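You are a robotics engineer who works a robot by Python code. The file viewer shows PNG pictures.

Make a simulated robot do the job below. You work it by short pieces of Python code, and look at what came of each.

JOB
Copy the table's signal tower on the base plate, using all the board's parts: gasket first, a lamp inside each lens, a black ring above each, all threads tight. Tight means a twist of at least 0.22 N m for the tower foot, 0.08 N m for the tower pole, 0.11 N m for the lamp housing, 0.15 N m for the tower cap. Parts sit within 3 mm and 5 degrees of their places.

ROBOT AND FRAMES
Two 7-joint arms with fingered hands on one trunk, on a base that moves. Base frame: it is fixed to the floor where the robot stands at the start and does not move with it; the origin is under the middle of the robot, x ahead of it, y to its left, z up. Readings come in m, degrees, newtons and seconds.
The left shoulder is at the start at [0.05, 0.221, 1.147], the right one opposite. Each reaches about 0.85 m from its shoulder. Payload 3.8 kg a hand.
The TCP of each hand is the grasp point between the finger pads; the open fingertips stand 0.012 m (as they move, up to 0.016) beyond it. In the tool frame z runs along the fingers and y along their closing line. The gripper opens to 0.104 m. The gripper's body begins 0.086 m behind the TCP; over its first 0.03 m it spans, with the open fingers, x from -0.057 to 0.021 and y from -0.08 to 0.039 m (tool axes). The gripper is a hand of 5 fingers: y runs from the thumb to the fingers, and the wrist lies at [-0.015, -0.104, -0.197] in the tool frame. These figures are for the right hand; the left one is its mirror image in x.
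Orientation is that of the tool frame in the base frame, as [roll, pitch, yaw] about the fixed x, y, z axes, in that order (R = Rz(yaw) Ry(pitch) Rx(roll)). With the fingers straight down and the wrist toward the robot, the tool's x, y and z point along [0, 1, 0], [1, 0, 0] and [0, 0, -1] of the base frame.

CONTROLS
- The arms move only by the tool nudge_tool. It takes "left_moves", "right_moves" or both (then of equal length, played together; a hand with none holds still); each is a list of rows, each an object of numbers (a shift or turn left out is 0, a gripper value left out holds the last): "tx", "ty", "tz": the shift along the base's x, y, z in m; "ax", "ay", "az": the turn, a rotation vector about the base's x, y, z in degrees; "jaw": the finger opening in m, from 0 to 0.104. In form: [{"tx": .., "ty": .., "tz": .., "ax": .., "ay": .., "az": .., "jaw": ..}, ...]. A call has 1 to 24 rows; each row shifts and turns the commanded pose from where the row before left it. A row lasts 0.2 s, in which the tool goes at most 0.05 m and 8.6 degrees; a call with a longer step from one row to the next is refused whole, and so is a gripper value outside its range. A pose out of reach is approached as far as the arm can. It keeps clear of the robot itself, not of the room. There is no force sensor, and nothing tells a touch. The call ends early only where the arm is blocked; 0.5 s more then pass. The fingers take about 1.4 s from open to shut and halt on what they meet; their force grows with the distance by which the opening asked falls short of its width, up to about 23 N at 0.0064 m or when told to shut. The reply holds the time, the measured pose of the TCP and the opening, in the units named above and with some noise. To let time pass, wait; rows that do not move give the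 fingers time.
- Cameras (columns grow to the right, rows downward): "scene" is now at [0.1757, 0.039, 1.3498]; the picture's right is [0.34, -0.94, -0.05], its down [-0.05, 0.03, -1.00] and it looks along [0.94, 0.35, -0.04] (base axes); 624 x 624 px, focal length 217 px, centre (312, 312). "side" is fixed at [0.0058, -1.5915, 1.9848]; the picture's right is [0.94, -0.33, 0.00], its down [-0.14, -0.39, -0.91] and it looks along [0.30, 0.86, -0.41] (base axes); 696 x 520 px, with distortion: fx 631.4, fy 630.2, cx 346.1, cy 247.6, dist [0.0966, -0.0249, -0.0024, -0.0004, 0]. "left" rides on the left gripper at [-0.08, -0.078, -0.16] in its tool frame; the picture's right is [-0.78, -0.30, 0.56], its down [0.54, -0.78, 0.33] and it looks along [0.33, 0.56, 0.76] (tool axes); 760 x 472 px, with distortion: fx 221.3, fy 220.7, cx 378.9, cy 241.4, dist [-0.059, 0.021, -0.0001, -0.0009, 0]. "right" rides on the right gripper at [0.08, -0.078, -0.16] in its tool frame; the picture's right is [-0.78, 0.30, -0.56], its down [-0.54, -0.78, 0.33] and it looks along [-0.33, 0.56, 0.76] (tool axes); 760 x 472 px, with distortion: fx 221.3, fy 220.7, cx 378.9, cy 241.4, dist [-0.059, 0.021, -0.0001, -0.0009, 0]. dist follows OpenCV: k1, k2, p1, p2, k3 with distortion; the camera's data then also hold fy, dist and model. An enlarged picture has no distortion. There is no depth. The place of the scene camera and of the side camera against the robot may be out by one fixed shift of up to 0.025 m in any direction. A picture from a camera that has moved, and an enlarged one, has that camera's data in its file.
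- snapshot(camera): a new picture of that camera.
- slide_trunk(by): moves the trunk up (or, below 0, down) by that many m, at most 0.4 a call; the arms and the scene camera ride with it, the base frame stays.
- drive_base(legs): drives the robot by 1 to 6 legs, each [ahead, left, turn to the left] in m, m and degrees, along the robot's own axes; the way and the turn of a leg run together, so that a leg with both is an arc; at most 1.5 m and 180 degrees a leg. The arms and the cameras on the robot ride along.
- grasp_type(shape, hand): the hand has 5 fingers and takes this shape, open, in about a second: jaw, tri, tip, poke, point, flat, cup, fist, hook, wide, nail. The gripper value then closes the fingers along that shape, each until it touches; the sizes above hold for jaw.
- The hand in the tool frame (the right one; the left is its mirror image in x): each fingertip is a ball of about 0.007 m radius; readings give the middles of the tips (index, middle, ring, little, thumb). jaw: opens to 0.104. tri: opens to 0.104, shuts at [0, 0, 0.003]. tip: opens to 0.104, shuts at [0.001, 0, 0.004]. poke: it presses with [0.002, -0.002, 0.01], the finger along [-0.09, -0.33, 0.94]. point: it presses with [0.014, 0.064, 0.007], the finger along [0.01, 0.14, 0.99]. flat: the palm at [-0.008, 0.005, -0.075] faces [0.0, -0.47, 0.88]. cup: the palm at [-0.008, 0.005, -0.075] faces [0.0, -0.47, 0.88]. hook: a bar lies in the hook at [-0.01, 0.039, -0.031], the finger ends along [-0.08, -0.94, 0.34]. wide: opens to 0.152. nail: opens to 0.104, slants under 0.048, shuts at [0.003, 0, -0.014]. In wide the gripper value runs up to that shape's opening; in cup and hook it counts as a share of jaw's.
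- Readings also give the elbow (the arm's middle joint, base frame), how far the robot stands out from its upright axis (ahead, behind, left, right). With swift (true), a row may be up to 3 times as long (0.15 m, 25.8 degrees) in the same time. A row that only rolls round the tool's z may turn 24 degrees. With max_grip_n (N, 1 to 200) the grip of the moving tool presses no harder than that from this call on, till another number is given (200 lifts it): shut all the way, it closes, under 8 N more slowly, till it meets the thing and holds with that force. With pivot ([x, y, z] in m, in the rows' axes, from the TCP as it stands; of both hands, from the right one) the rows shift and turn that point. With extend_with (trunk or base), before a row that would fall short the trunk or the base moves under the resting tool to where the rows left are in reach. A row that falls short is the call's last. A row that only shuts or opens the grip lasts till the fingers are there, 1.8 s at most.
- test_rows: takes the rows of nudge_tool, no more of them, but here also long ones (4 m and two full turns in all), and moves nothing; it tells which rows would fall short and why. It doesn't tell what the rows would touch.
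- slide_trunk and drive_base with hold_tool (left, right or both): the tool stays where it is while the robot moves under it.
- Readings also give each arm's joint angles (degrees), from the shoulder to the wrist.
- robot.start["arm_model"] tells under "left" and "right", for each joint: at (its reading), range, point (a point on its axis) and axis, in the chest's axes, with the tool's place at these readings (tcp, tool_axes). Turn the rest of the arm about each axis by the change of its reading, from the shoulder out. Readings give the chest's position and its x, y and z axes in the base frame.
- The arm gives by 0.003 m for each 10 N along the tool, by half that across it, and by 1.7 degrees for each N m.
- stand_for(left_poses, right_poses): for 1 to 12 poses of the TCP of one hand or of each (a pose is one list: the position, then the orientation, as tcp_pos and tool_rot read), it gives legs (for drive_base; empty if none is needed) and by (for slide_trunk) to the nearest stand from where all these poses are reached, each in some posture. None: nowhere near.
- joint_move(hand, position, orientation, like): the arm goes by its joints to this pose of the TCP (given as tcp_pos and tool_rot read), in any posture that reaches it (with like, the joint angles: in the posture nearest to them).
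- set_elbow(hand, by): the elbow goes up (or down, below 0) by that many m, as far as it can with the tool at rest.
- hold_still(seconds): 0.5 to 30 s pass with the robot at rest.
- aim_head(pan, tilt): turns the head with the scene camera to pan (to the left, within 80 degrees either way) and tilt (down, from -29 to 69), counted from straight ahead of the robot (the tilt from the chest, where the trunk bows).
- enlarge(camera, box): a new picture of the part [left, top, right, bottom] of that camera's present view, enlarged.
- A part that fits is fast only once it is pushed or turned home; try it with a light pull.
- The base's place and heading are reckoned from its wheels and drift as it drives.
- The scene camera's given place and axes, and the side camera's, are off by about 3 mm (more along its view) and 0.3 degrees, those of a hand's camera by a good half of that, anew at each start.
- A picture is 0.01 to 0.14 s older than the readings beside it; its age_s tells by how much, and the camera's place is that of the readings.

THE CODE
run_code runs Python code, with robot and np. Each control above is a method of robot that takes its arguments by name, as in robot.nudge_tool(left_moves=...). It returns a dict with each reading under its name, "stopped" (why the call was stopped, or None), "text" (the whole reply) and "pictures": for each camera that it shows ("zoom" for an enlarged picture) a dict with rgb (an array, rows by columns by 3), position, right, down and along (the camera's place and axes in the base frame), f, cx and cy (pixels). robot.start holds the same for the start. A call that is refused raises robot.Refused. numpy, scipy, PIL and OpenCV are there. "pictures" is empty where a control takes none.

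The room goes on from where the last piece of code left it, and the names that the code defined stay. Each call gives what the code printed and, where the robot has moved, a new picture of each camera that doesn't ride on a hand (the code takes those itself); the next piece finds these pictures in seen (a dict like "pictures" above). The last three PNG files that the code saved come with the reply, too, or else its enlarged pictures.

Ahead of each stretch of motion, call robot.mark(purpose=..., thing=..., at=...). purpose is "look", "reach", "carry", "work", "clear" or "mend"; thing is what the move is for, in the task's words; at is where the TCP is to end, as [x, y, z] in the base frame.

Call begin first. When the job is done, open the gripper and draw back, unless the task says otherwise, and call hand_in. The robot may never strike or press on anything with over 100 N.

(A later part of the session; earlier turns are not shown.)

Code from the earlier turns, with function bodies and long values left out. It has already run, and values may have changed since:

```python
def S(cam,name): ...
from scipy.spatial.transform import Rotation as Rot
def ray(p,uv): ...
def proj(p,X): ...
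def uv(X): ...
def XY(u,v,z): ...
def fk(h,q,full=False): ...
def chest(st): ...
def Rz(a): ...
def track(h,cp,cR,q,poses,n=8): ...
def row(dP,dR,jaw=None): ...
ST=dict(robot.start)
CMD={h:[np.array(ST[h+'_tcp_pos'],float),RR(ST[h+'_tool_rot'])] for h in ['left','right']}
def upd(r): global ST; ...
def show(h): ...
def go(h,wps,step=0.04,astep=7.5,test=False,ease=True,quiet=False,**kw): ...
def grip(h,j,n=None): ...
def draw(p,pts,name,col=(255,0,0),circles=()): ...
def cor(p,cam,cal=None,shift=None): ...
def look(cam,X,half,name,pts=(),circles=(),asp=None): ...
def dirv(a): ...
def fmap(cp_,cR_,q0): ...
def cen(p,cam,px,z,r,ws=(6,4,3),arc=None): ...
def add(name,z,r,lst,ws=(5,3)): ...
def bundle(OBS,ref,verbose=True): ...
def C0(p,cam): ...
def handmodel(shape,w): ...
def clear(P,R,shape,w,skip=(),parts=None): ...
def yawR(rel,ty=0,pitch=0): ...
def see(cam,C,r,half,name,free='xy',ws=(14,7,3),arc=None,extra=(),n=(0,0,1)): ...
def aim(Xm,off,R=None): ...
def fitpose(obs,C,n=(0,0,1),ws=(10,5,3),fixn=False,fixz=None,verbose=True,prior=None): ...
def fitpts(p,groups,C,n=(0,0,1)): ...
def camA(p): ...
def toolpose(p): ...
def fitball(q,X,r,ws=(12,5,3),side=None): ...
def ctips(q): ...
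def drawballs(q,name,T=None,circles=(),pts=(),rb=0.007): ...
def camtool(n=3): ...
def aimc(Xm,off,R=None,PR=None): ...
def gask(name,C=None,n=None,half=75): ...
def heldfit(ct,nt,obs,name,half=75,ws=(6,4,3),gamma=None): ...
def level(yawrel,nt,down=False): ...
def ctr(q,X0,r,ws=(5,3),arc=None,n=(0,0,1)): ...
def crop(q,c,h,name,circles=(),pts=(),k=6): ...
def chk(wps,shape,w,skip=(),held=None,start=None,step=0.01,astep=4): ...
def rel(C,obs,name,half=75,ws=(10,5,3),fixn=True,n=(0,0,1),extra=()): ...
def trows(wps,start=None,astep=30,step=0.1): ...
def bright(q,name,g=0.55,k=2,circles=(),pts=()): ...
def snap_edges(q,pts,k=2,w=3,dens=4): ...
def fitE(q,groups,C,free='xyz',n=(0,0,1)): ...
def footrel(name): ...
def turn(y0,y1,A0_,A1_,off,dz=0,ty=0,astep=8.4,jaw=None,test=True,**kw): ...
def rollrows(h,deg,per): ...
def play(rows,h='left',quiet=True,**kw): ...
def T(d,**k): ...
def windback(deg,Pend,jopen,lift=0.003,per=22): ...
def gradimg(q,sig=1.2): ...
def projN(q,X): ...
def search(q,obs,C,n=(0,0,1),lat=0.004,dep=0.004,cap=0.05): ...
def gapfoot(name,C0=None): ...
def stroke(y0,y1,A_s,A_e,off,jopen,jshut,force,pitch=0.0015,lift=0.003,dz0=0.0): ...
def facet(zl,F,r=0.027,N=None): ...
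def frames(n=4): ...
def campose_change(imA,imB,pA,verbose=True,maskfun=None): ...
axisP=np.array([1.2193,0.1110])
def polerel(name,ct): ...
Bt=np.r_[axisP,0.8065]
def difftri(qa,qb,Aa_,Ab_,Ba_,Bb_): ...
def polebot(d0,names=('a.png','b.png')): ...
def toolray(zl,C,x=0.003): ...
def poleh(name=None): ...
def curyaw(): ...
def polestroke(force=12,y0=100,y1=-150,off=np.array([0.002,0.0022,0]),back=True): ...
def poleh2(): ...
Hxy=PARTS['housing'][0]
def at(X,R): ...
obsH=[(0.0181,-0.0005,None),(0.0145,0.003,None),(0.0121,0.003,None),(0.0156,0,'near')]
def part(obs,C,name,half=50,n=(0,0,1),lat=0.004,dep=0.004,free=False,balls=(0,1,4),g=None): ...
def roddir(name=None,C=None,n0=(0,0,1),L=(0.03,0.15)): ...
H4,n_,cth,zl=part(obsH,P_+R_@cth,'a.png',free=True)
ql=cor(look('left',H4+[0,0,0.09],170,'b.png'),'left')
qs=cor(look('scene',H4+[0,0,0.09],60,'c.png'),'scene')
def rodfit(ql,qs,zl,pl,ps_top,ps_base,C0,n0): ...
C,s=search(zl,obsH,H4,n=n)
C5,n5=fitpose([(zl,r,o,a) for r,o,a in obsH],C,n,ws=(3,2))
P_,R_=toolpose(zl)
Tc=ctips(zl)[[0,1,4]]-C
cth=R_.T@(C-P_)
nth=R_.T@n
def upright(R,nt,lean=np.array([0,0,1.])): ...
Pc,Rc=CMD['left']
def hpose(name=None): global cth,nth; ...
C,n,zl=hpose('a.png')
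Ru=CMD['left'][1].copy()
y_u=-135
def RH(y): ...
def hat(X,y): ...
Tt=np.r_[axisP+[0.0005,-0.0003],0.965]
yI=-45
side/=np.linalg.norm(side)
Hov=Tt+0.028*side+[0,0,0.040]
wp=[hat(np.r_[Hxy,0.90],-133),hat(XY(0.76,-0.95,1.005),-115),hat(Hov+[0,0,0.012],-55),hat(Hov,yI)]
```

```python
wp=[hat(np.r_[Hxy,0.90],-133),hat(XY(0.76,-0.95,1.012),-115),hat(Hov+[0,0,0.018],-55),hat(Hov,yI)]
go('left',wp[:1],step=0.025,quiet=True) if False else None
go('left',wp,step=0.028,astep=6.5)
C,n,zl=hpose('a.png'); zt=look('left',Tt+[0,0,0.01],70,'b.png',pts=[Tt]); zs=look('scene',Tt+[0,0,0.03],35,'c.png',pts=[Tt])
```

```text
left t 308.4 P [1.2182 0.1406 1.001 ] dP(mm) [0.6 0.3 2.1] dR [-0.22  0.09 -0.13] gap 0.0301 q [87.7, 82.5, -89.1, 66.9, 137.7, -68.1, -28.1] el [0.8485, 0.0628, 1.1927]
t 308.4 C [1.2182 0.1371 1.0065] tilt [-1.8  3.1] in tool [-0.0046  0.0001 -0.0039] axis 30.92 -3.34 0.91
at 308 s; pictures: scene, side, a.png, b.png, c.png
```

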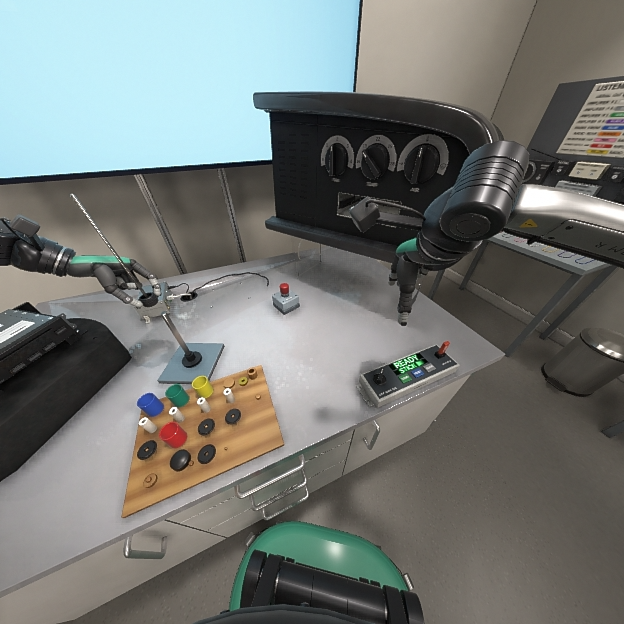

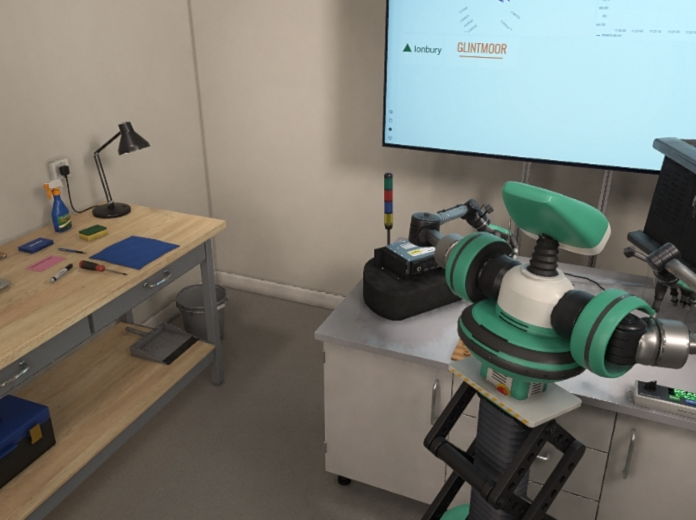

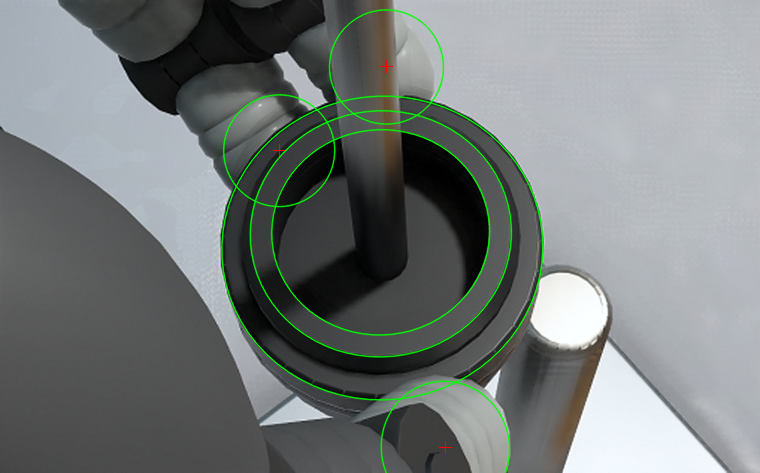

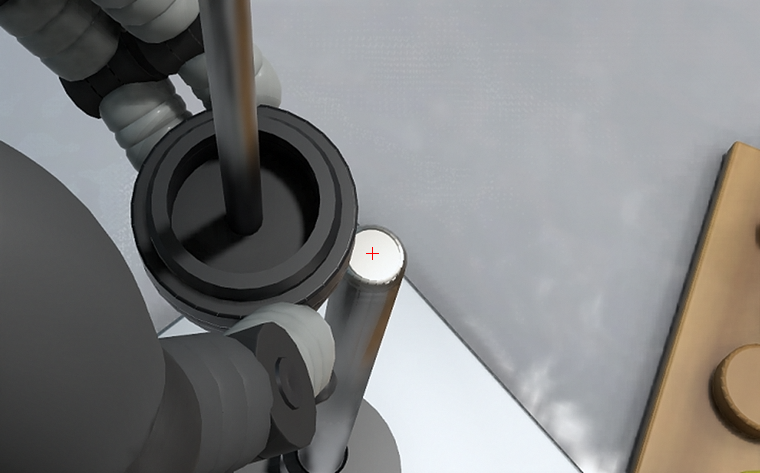

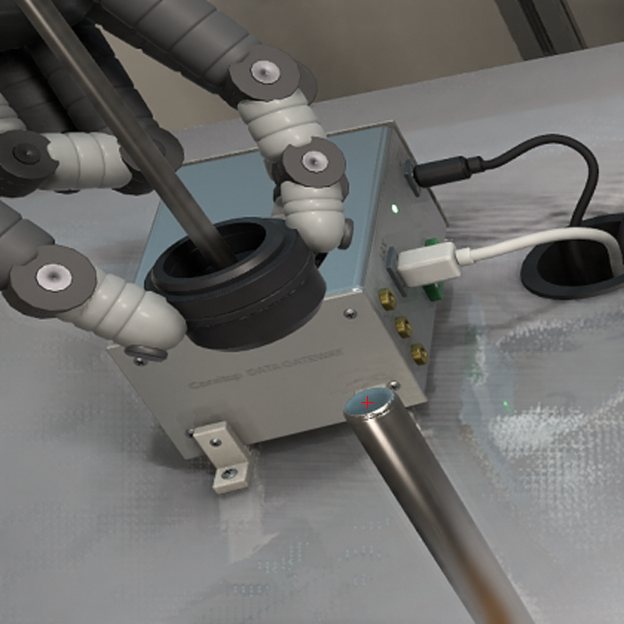

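```python
qs=cor(zs,'scene'); qt=cor(zt,'left')
Hl_,s=search(qt,obsH,C,n=n,lat=0.002,dep=0.002); Tl,s2=search(qt,[(0.0057,0,None),(0.007,-0.0012,None)],Tt,lat=0.004,dep=0.0); print(Hl_,Tl,s,s2)
Hs_,s=search(qs,[(0.0181,-0.0005,None),(0.0145,0.003,None),(0.0121,0.003,None)],C,n=n,lat=0.005,dep=0); Ts,s2=search(qs,[(0.0057,0,None)],Tt,lat=0.004,dep=0.0); print(Hs_,Ts,s,s2)
dT=difftri(qt,qs,Tl,Ts,Hl_,Hs_)
draw(qs,[],'a.png',circles=[(Hs_-0.0005*n,0.0181,n),(Hs_+0.003*n,0.0121,n),(Hs_-0.015*n,0.018,n),(Hs_-0.019*n,0.018,n),(Ts,0.0057)])
q2=cor(look('scene',Hs_+0.11*n,80,None),'scene'); draw(q2,[Hs_+0.2176*n,Hs_],'b.png',circles=[(Hs_+s*n,0.003,n) for s in (0.05,0.1,0.15,0.2)])
q3=cor(look('left',Hl_+0.07*n,170,None),'left'); draw(q3,[Hl_],'c.png',circles=[(Hl_+s*n,0.003,n) for s in (0.03,0.06,0.09,0.11)])
```

```text
[1.218  0.1371 1.0071] [1.2192 0.1107 0.9648] 0.9163393104454973 0.8335717600814758
[1.2187 0.1369 1.0066] [1.2201 0.1105 0.965 ] 0.8774908710315098 0.931587477251086
A-B (mm) [  1.2 -26.4 -41.6] miss [0.0002, 0.0002]
at 308 s; pictures: a.png, b.png, c.png
```

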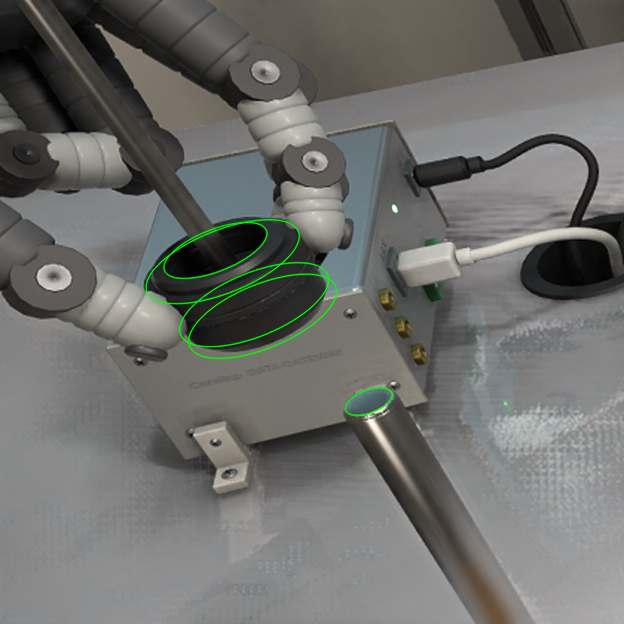

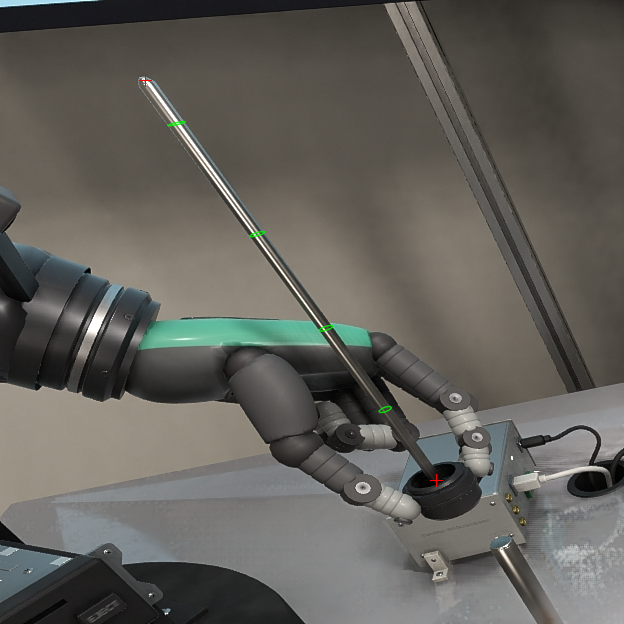

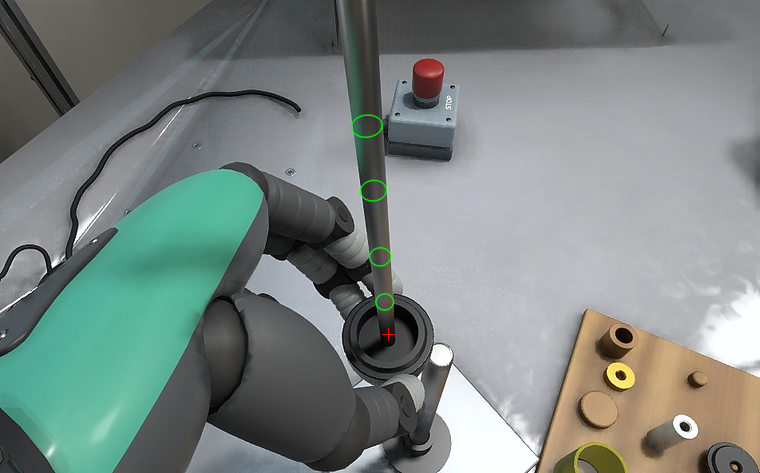

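```python
Pc,Rc=CMD['left']; Pm,Rm=camtool(1)
ax=np.cross(n,[0,0,1.]); dR=Rot.from_rotvec(ax*0.92).as_matrix(); Ru2=dR@Rc
Hc0=Pc+Rc@cth; Htar=Hc0+dT+[0,0,0.0194+0.003]
go('left',[(Htar+[0,0,0.010]-Ru2@cth,Ru2),(Htar-Ru2@cth,Ru2)],step=0.012,astep=3)
C,n,zl=hpose('a.png')
def hscene(name,C,n,half=30):
    q=cor(look('scene',C-[0,0,0.015],half,None),'scene')
    H,s=search(q,[(0.0181,-0.0005,None),(0.0145,0.003,None),(0.0121,0.003,None),(0.0165,-0.019,'near')],C,n=n,lat=0.004,dep=0)
    c=np.array(q['position']); v=H-c; t=((Ts[:2]-c[:2])@v[:2])/(v[:2]@v[:2]); X=c+t*v; sd=np.cross(v,[0,0,1.]); sd/=np.linalg.norm(sd)
    print('shoulder over pole top %.2f mm'%((X[2]-Ts[2])*1000),'to the right %.2f'%((X-Ts)@sd*1000),sd.round(2),round(s,2))
    if name: draw(q,[],name,circles=[(H-0.0005*n,0.0181,n),(H-0.019*n,0.0165,n),(Ts-[0,0,0.02],0.007),(Ts-[0,0,0.04],0.007)])
hscene('b.png',C,n); print('left frame: housing-pole',(C-Tl)*1000)
qf=cor(look('left',Bt,30,None),'left'); Bl,s=search(qf,[(0.012,0,None),(0.027,-0.021,None)],Bt,lat=0.004,dep=0); print(Bl,s,(C-Bl)*1000); draw(qf,[],'c.png',circles=[(Bl,0.012),(Bl-[0,0,0.021],0.027)])
```

```text
left t 309.8 P [1.2171 0.1124 0.9804] dP(mm) [-1.5 -1.8  0.6] dR [ 0.06 -0.17 -0.17] gap 0.03 q [86.4, 85.6, -89.5, 77.1, 132.8, -61.6, -23.7] el [0.8299, 0.0671, 1.1951]
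t 309.8 C [1.219  0.1102 0.9867] tilt [-0.3 -0.5] in tool [-0.0045  0.0001 -0.0038] axis 31.41 -3.3 0.91
shoulder over pole top 21.15 mm to the right -0.56 [ 0.93 -0.38  0.  ] 0.81
left frame: housing-pole [-0.1467 -0.4373 21.9029]
[1.2201 0.1113 0.8066] 0.5389595437999193 [ -1.0548  -1.0869 180.0495]
at 310 s; pictures: scene, side, a.png, b.png, c.png
```

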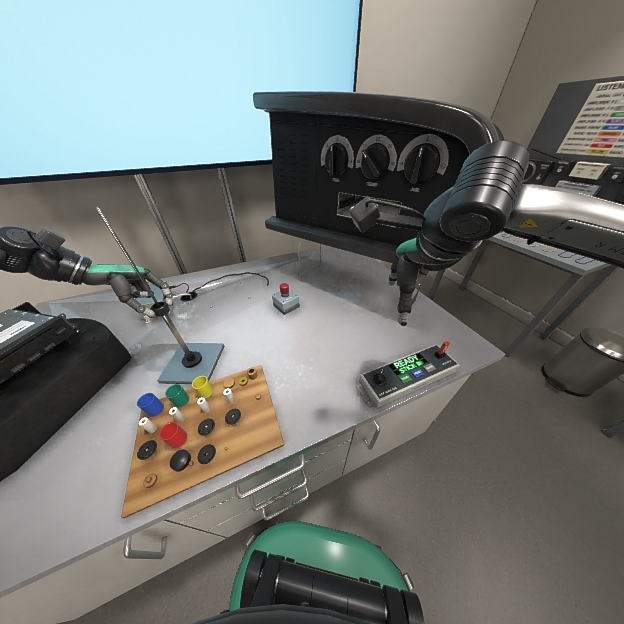

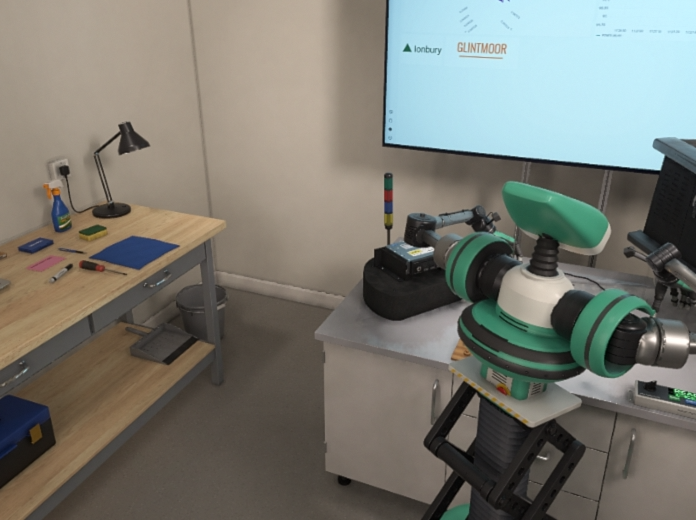

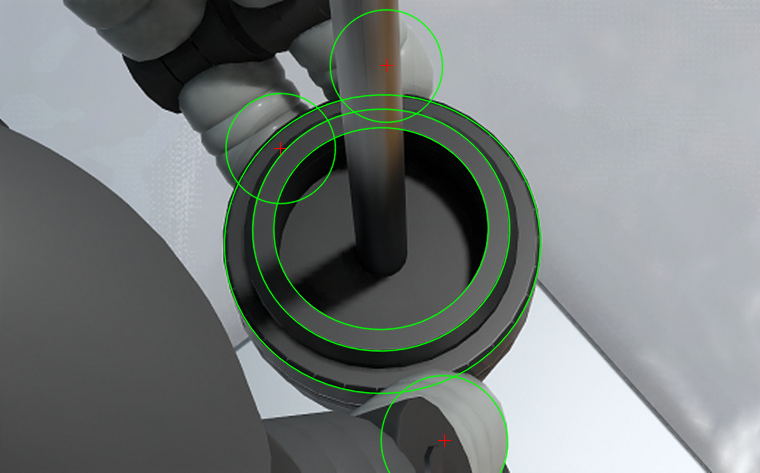

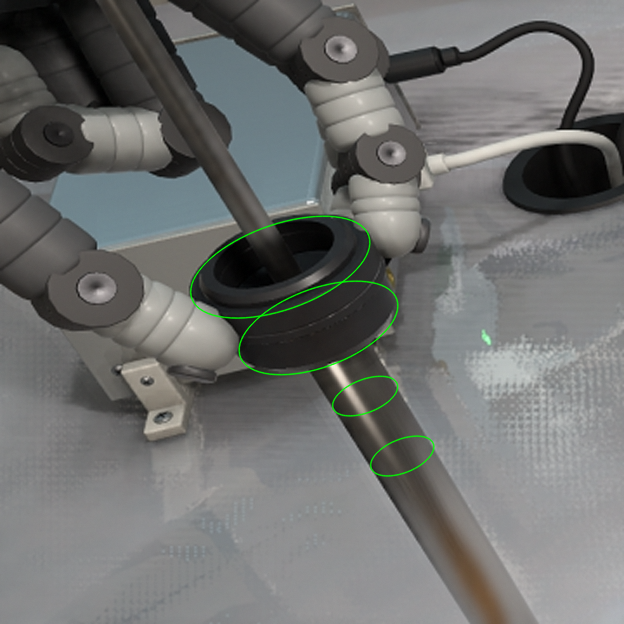

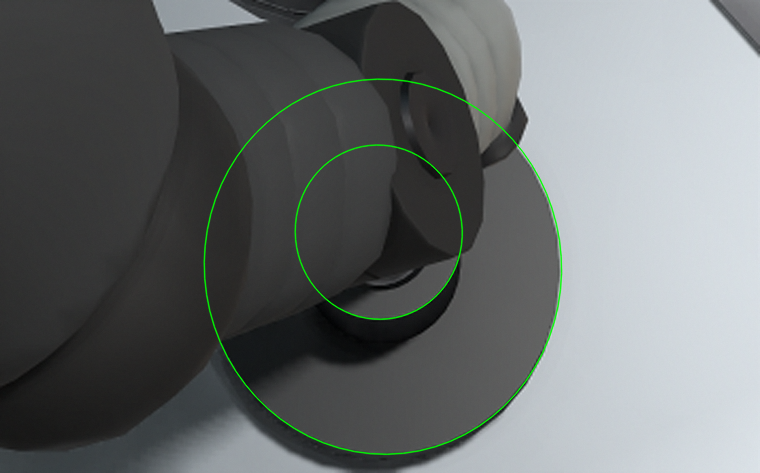

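```python
Pc=CMD['left'][0]+[0.0006,0.0003,0]
go('left',[(Pc+[0,0,-0.0015],Ru2),(Pc+[0,0,-0.008],Ru2)],step=0.002,ease=False)
C,n,zl=hpose('a.png'); hscene('b.png',C,n)
```

```text
left t 311.1 P [1.2197 0.1137 0.9724] dP(mm) [ 0.5 -0.8  0.6] dR [ 0.06 -0.17 -0.17] gap 0.0297 q [85.4, 85.0, -89.9, 76.2, 133.6, -60.8, -24.9] el [0.8347, 0.0649, 1.1917]
t 311.1 C [1.2187 0.1111 0.9802] tilt [ 0.1 -0. ] in tool [-0.0047  0.0001 -0.0038] axis 30.93 -3.0 0.91
shoulder over pole top 14.01 mm to the right -0.23 [ 0.93 -0.38  0.  ] 0.79
at 311 s; pictures: scene, side, a.png, b.png
```

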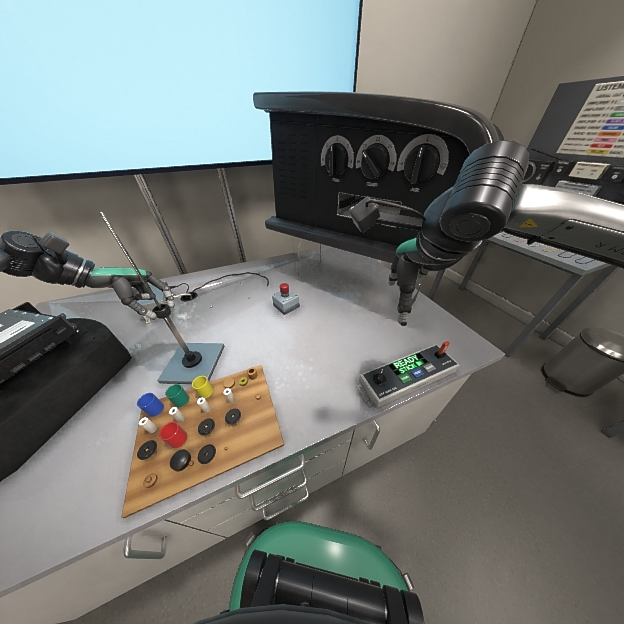

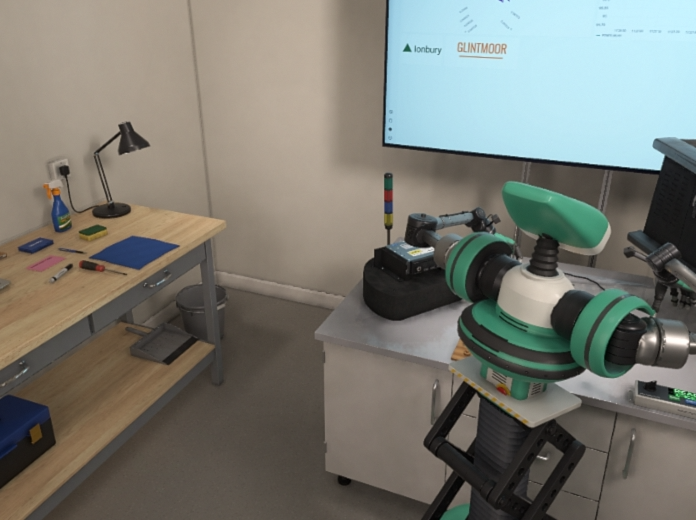

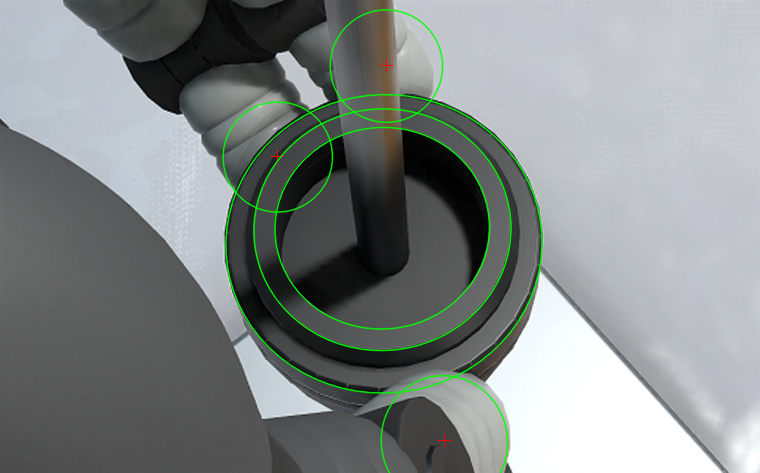

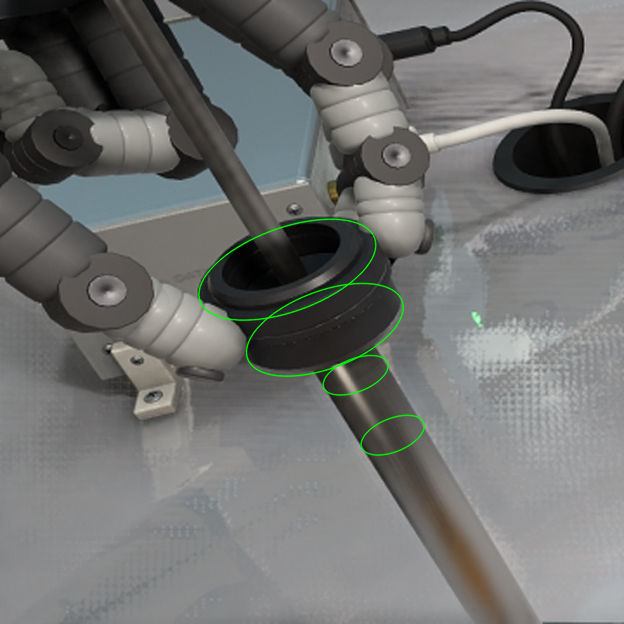

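```python
go('left',[(CMD['left'][0]+[0.0002,0,-0.004],Ru2)],step=0.0015,ease=False)
C,n,zl=hpose('a.png'); hscene('b.png',C,n)
```

```text
left t 311.9 P [1.2194 0.1148 0.972 ] dP(mm) [0.  0.3 4.2] dR [ 0.06 -0.26 -0.12] gap 0.0297 q [85.2, 84.9, -89.9, 76.0, 133.9, -60.6, -25.2] el [0.834, 0.0655, 1.1961]
t 311.9 C [1.2188 0.1106 0.98  ] tilt [0.1 0. ] in tool [-0.0053 -0.0001 -0.0043] axis 30.97 -2.72 0.9
shoulder over pole top 13.46 mm to the right 0.15 [ 0.93 -0.38  0.  ] 0.81
at 312 s; pictures: scene, side, a.png, b.png
```

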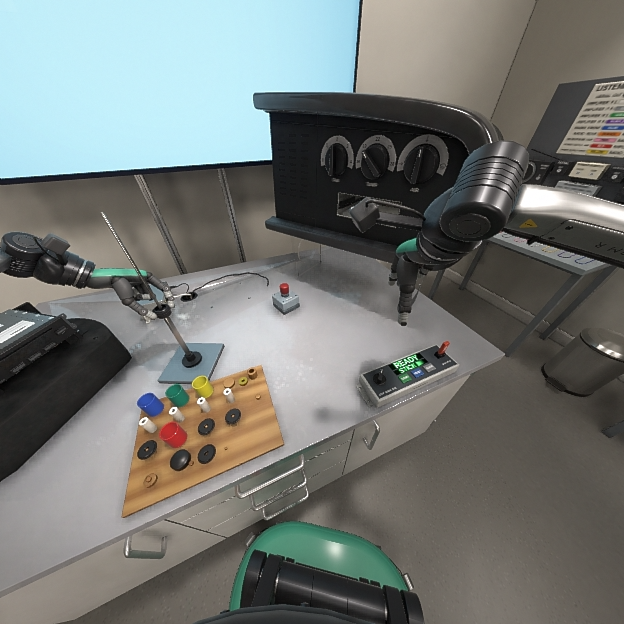

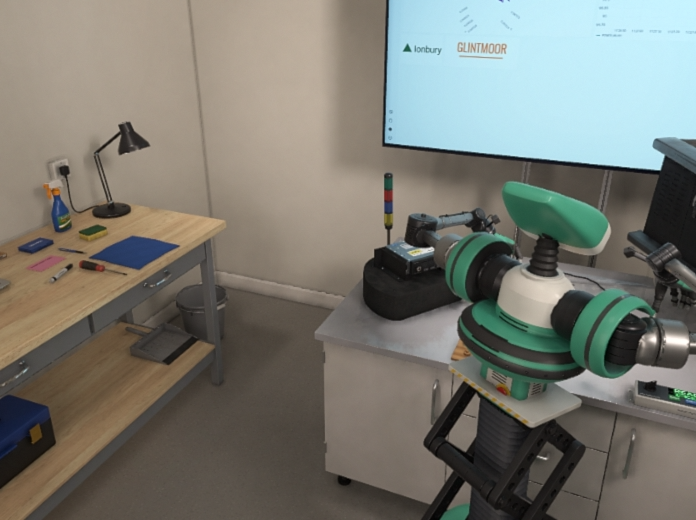

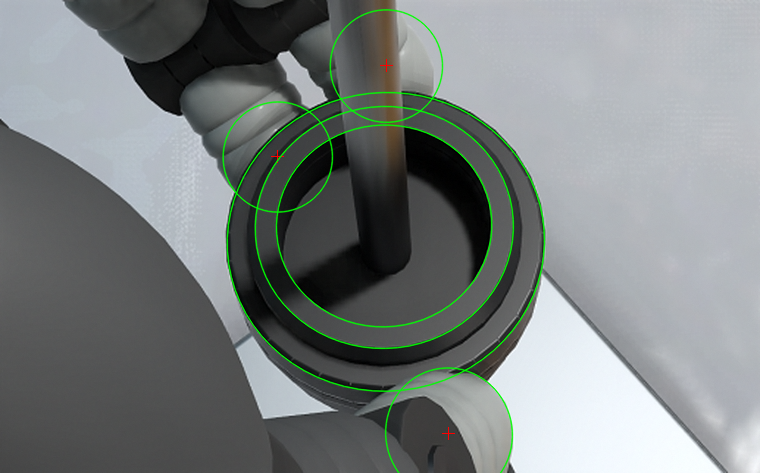

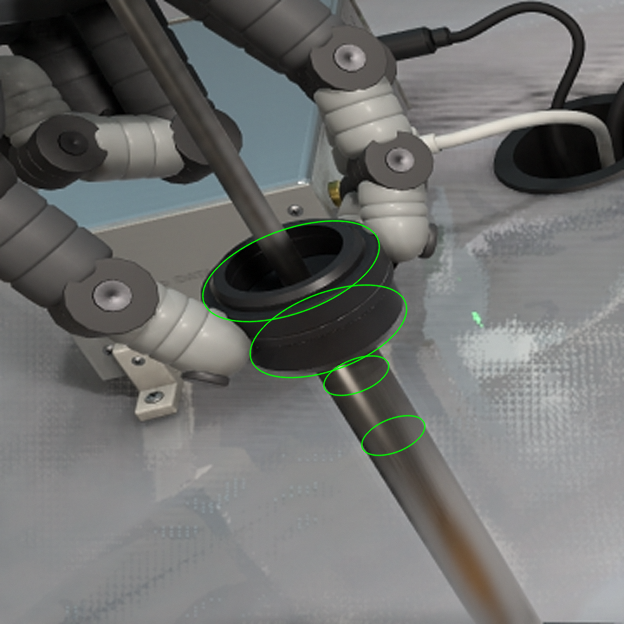

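```python
robot.mark(purpose='work',thing='lamp housing',at=[1.2195,0.111,0.97])
def orbit(deg,A0_,A1_,off,R1=None,per=8.4,jaw=None,swift=False,**kw):
    """turn the hand about the vertical through tool point off, which goes from A0_ to A1_; R1: final orientation if the tilt changes too"""
    Pc,Rc=CMD['left']; n=int(np.ceil(abs(deg)/per+1)); w=np.ones(n); w[0]=w[-1]=0.5; ss=np.cumsum(w)/w.sum()
    rv=np.zeros(3) if R1 is None else Rot.from_matrix((Rz(deg)@Rc).T@R1).as_rotvec(); rows=[]; Pp,Rp=Pc,Rc
    for s in ss:
        R=Rz(deg*s)@Rc@Rot.from_rotvec(rv*s).as_matrix(); P=np.array(A0_)*(1-s)+np.array(A1_)*s-R@off
        rows.append(row(P-Pp,R@Rp.T,jaw)); Pp,Rp=P,R
    if swift: kw['swift']=True
    play(rows,**kw); show('left')
Pc,Rc=CMD['left']; A=Pc+Rc@cth; print(A)
orbit(-42,A,A+[0,0,0.001],cth,per=7)
C,n,zl=hpose('a.png'); hscene('b.png',C,n)
```

```text
[1.2198 0.1121 0.9742]
left t 313.7 P [1.2225 0.113  0.9725] dP(mm) [ 1.4 -1.1  3.7] dR [-0.1  -0.37  0.03] gap 0.0296 q [86.3, 55.2, -86.7, 32.0, 131.4, -101.3, -64.4] el [0.981, 0.0376, 1.1778]
t 313.7 C [1.2184 0.1099 0.9796] tilt [ 0.5 -0.3] in tool [-0.0055 -0.0007 -0.0044] axis 30.77 -2.27 0.88
shoulder over pole top 13.11 mm to the right 0.27 [ 0.93 -0.38  0.  ] 0.84
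at 314 s; pictures: scene, side, a.png, b.png
```

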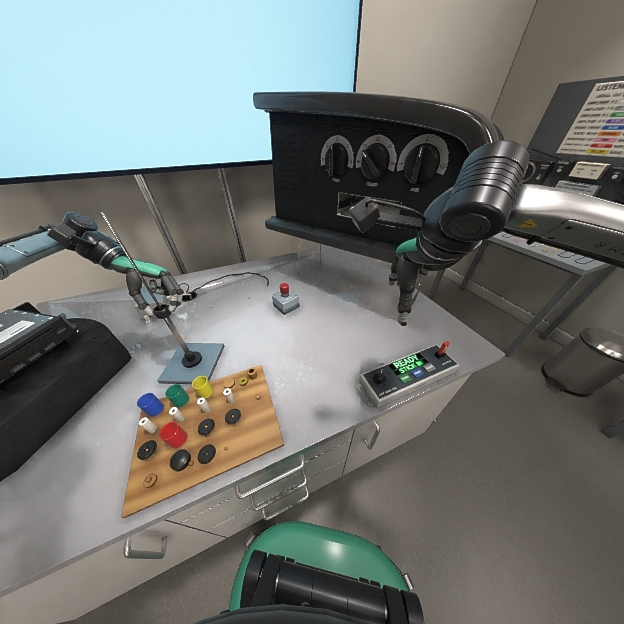

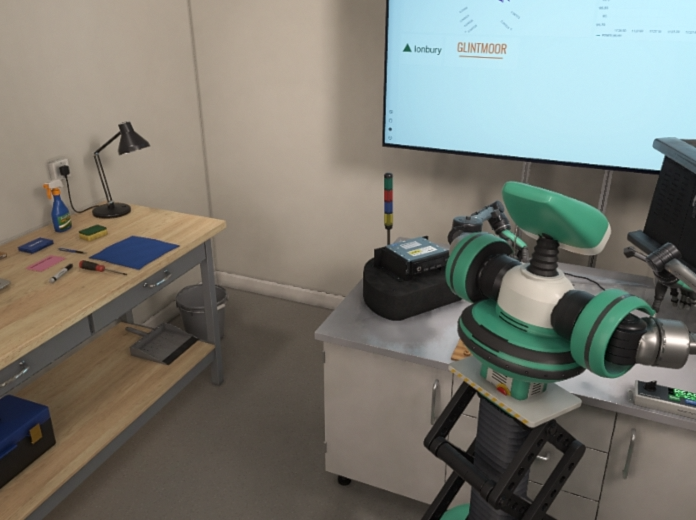

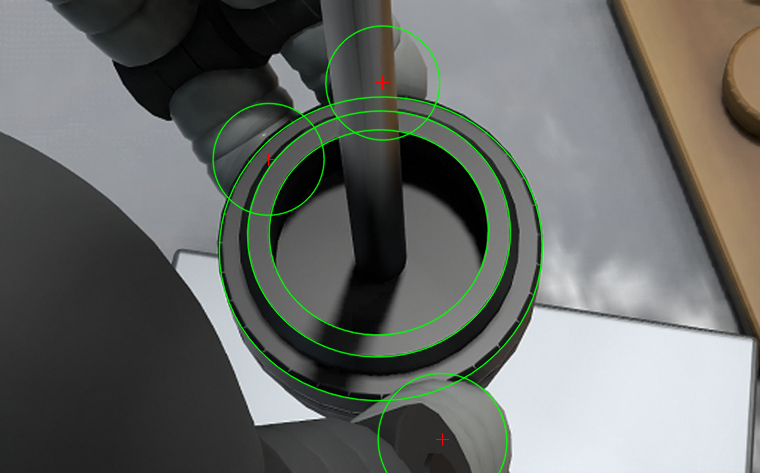

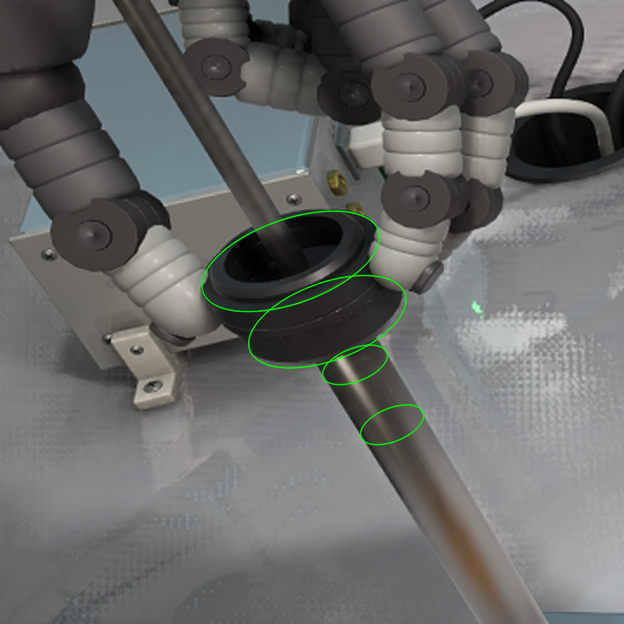

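```python
grip('left',0.056)
C,n,zl=hpose('a.png'); hscene('b.png',C,n)
TY=-26; tipo=np.array([0,0.0006,0.0035])
A=aimc(C-[0,0,0.007],tipo)+CMD['left'][1]@tipo; print(A,curyaw())
print(trows([(A-yawR(y,TY)@tipo,yawR(y,TY)) for y in (-45,0,40,70,80,40,0,-45,-90,-100)])[:300])
cp,cR=chest(ST); ws=[(A-yawR(y,TY)@tipo,yawR(y,TY)) for y in (-45,0,40,70,80)]
for (q,e),w in zip(track('left',cp,cR,np.array(ST['left_joint angles']),ws),ws):
    pts=cp+fk('left',q,True)[2]@cR.T; a,b=pts[3],pts[5]; s=np.clip((axisP-a[:2])@(b-a)[:2]/((b-a)[:2]@(b-a)[:2]),0,1); print(q.round(0),round(e,4),'forearm-rod',np.linalg.norm((a+s*(b-a))[:2]-axisP).round(3))
```

```text
left t 315.4 P [1.2202 0.1136 0.9711] dP(mm) [-0.9 -0.5  2.3] dR [ 0.14 -0.22 -0.03] gap 0.056 q [86.3, 55.1, -86.7, 32.1, 131.3, -101.3, -64.4] el [0.981, 0.0376, 1.1778]
tips [[-0.0094, 0.0344, 0.0039], [0.0087, 0.0345, 0.0045], [0.026, -0.007, -0.0563], [0.035, -0.0082, -0.0615], [-0.0005, -0.0362, 0.0029]]
t 315.4 C [1.2181 0.1101 0.9794] tilt [-0.1  0.1] in tool [-0.0056 -0.0013 -0.0049] axis 30.82 -3.13 0.89
shoulder over pole top 13.43 mm to the right -0.06 [ 0.93 -0.38  0.  ] 0.82
[1.2189 0.113  0.969 ] -87.01688642207887
every row is in reach
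left fingertips at the last pose, as now bent (base frame): [[1.233, 0.08, 0.975], [1.246, 0.09, 0.967], [1.253, 0.148, 1.014], [1.262, 0.157, 1.014], [1.197, 0.142, 0.972]]
[ 82.  88. -86.  82. 131. -56. -26.] 0.0 forearm-rod 0.148
[ 76. 101. -84. 111.  73. -35.  61.] 0.0001 forearm-rod 0.146
[ 78.  93. -84. 121.  41. -70. 122.] 0.0001 forearm-rod 0.145
[ 79.  79. -83. 115.  42. -98. 147.] 0.0001 forearm-rod 0.144
[  79.   74.  -82.  111.   44. -106.  155.] 0.0001 forearm-rod 0.142
at 315 s; pictures: scene, side, a.png, b.png
```

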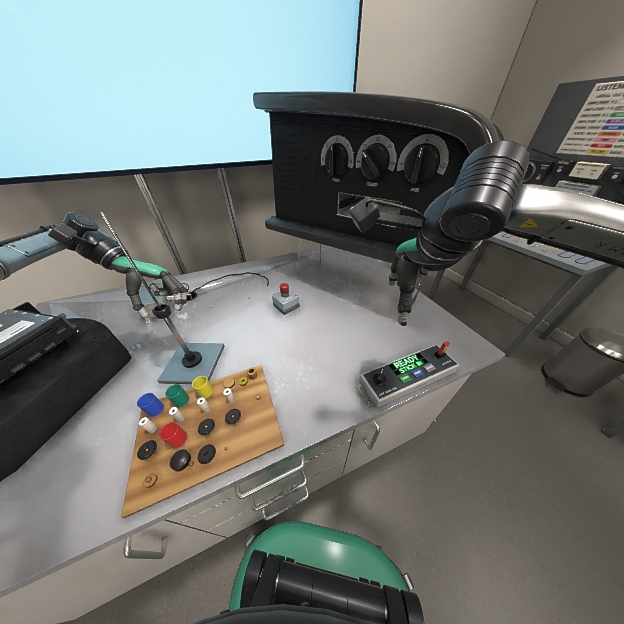

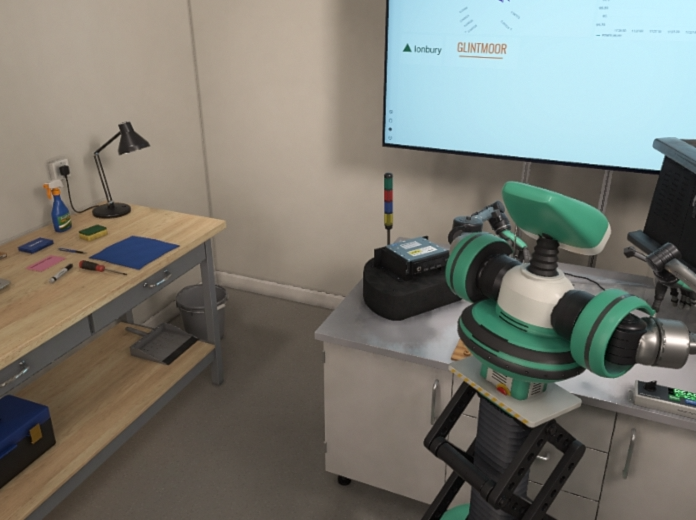

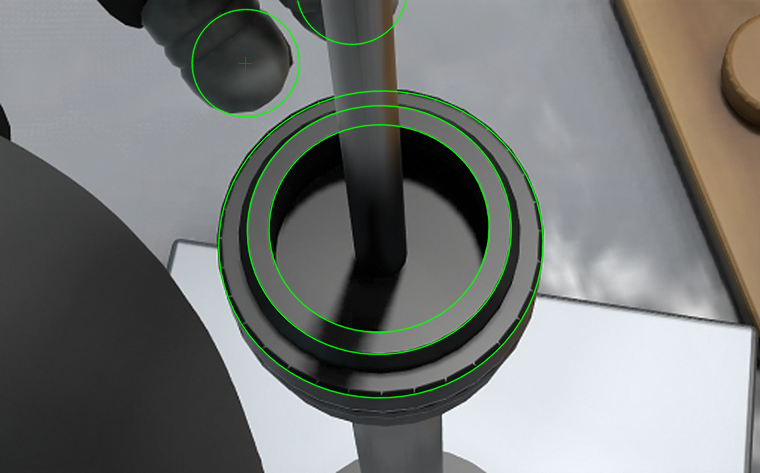

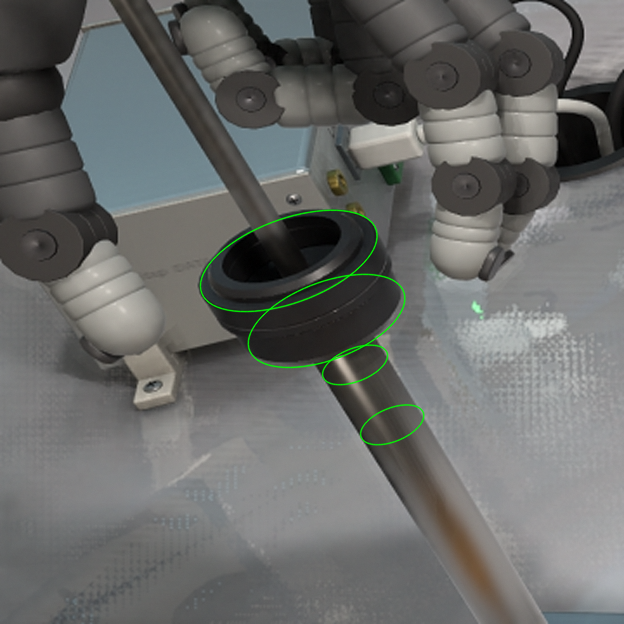

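```python
Acur=CMD['left'][0]+CMD['left'][1]@tipo
A_m=A.copy(); A_p=np.array([1.2196,0.1111,A[2]+0.001])
orbit(75-curyaw(),Acur,A_p,tipo,R1=yawR(75,TY))
Hax=C.copy()
C,n,ct_,zl=part(obsH,Hax,'a.png',lat=0.005)
```

```text
left t 320.2 P [1.2196 0.1084 0.9747] dP(mm) [ 1.  -1.4  1.6] dR [-0.04 -0.27 -0.59] gap 0.056 q [83.7, 76.3, -87.0, 113.6, 44.0, -102.0, 151.5] el [0.8791, 0.0688, 1.1872]
part [1.2198 0.1115 0.9793] score 0.89 in tool [-0.0026  0.0006 -0.0031] tips-part(mm) [[-10.2, 33.5, -3.3], [-23.7, 25.1, -11.9], [20.3, -30.8, -6.3]]
at 320 s; pictures: scene, side, a.png
```

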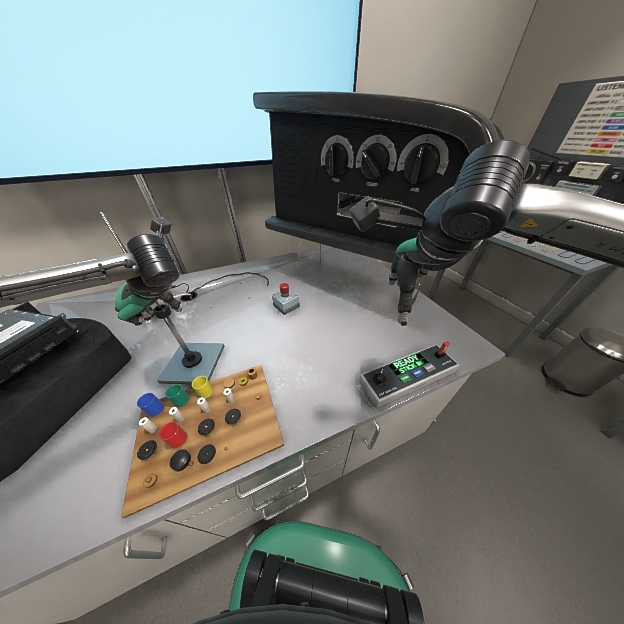

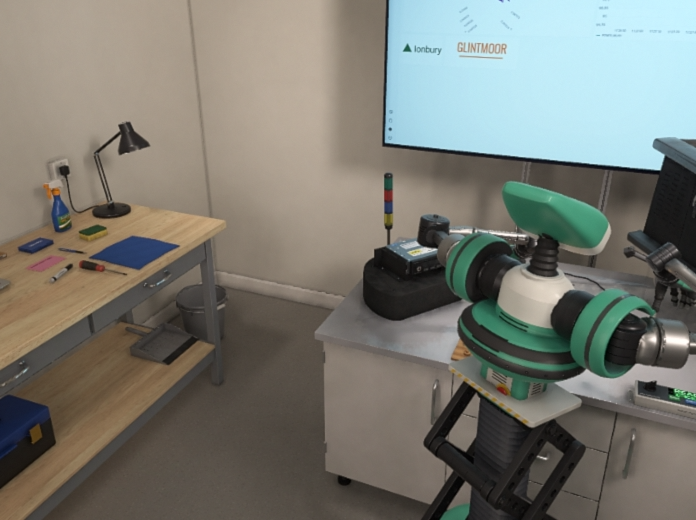

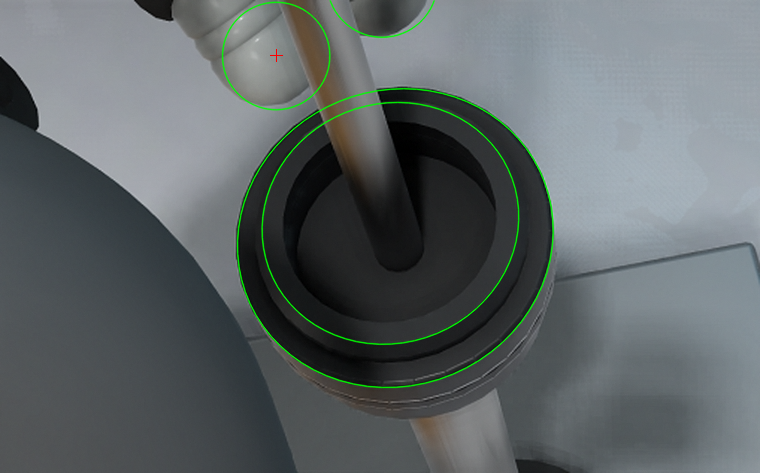

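```python
def hfacet(zl,C): return facet(zl,C-[0,0,0.0005],r=0.0181,N=32)
def hstroke(force=10,y1=-95):
    upd(robot.nudge_tool(left_moves=[dict(jaw=0.024)],max_grip_n=force))
    A0_=CMD['left'][0]+CMD['left'][1]@tipo; deg=y1-curyaw()
    orbit(deg,A0_,np.r_[A_m[:2],A0_[2]-0.0005+0.0015*deg/360],tipo)
    C,n,ct_,zl=part(obsH,Hax,'a.png',lat=0.004); pA=robot.snapshot(camera='left')['pictures']['left']; imA=frames()
    grip('left',0.056); imB=frames(); w=campose_change(imA,imB,pA); print('twist N m',round(-w[2]/1.7,3))
    C,n,ct_,zl=part(obsH,Hax,None,lat=0.004); hscene('b.png',C,n); return C
C=hstroke()
```

```text
left t 326.5 P [1.2208 0.1121 0.9735] dP(mm) [ 1.2 -2.3  1.6] dR [-0.07 -0.06 -0.46] gap 0.0317 q [86.3, 54.7, -85.7, 32.3, 129.9, -103.3, -73.8] el [0.9807, 0.0358, 1.1784]
part [1.2191 0.1115 0.9778] score 0.89 in tool [-0.0024 -0.0002 -0.0033] tips-part(mm) [[7.6, -22.3, -3.6], [20.4, -11.5, -10.9], [-15.0, 16.3, -5.6]]
left t 328.3 P [1.2201 0.1141 0.9735] dP(mm) [ 0.5 -0.3  1.6] dR [-0.    0.13 -0.44] gap 0.0564 q [86.3, 54.6, -85.7, 32.1, 129.8, -103.4, -73.7] el [0.9845, 0.0339, 1.1778]
tips [[-0.0081, 0.0349, 0.0047], [0.0075, 0.0349, 0.0041], [0.0251, -0.0075, -0.0556], [0.0364, -0.0079, -0.0624], [0.0002, -0.0359, 0.0034]]
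n 299 rot(deg) [ 0.076  0.269 -0.044] +- [0.015 0.011 0.009] shift mm [ 0.33  0.73 -0.13] med res 0.069
twist N m 0.026
part [1.217  0.1107 0.9793] score 0.91 in tool [-0.0032  0.0011 -0.0037] tips-part(mm) [[16.7, -30.5, -5.5], [27.2, -20.9, -11.8], [-24.9, 27.4, -7.9]]
shoulder over pole top 12.52 mm to the right -0.16 [ 0.93 -0.38  0.  ] 0.83
at 328 s; pictures: scene, side, a.png, b.png
```

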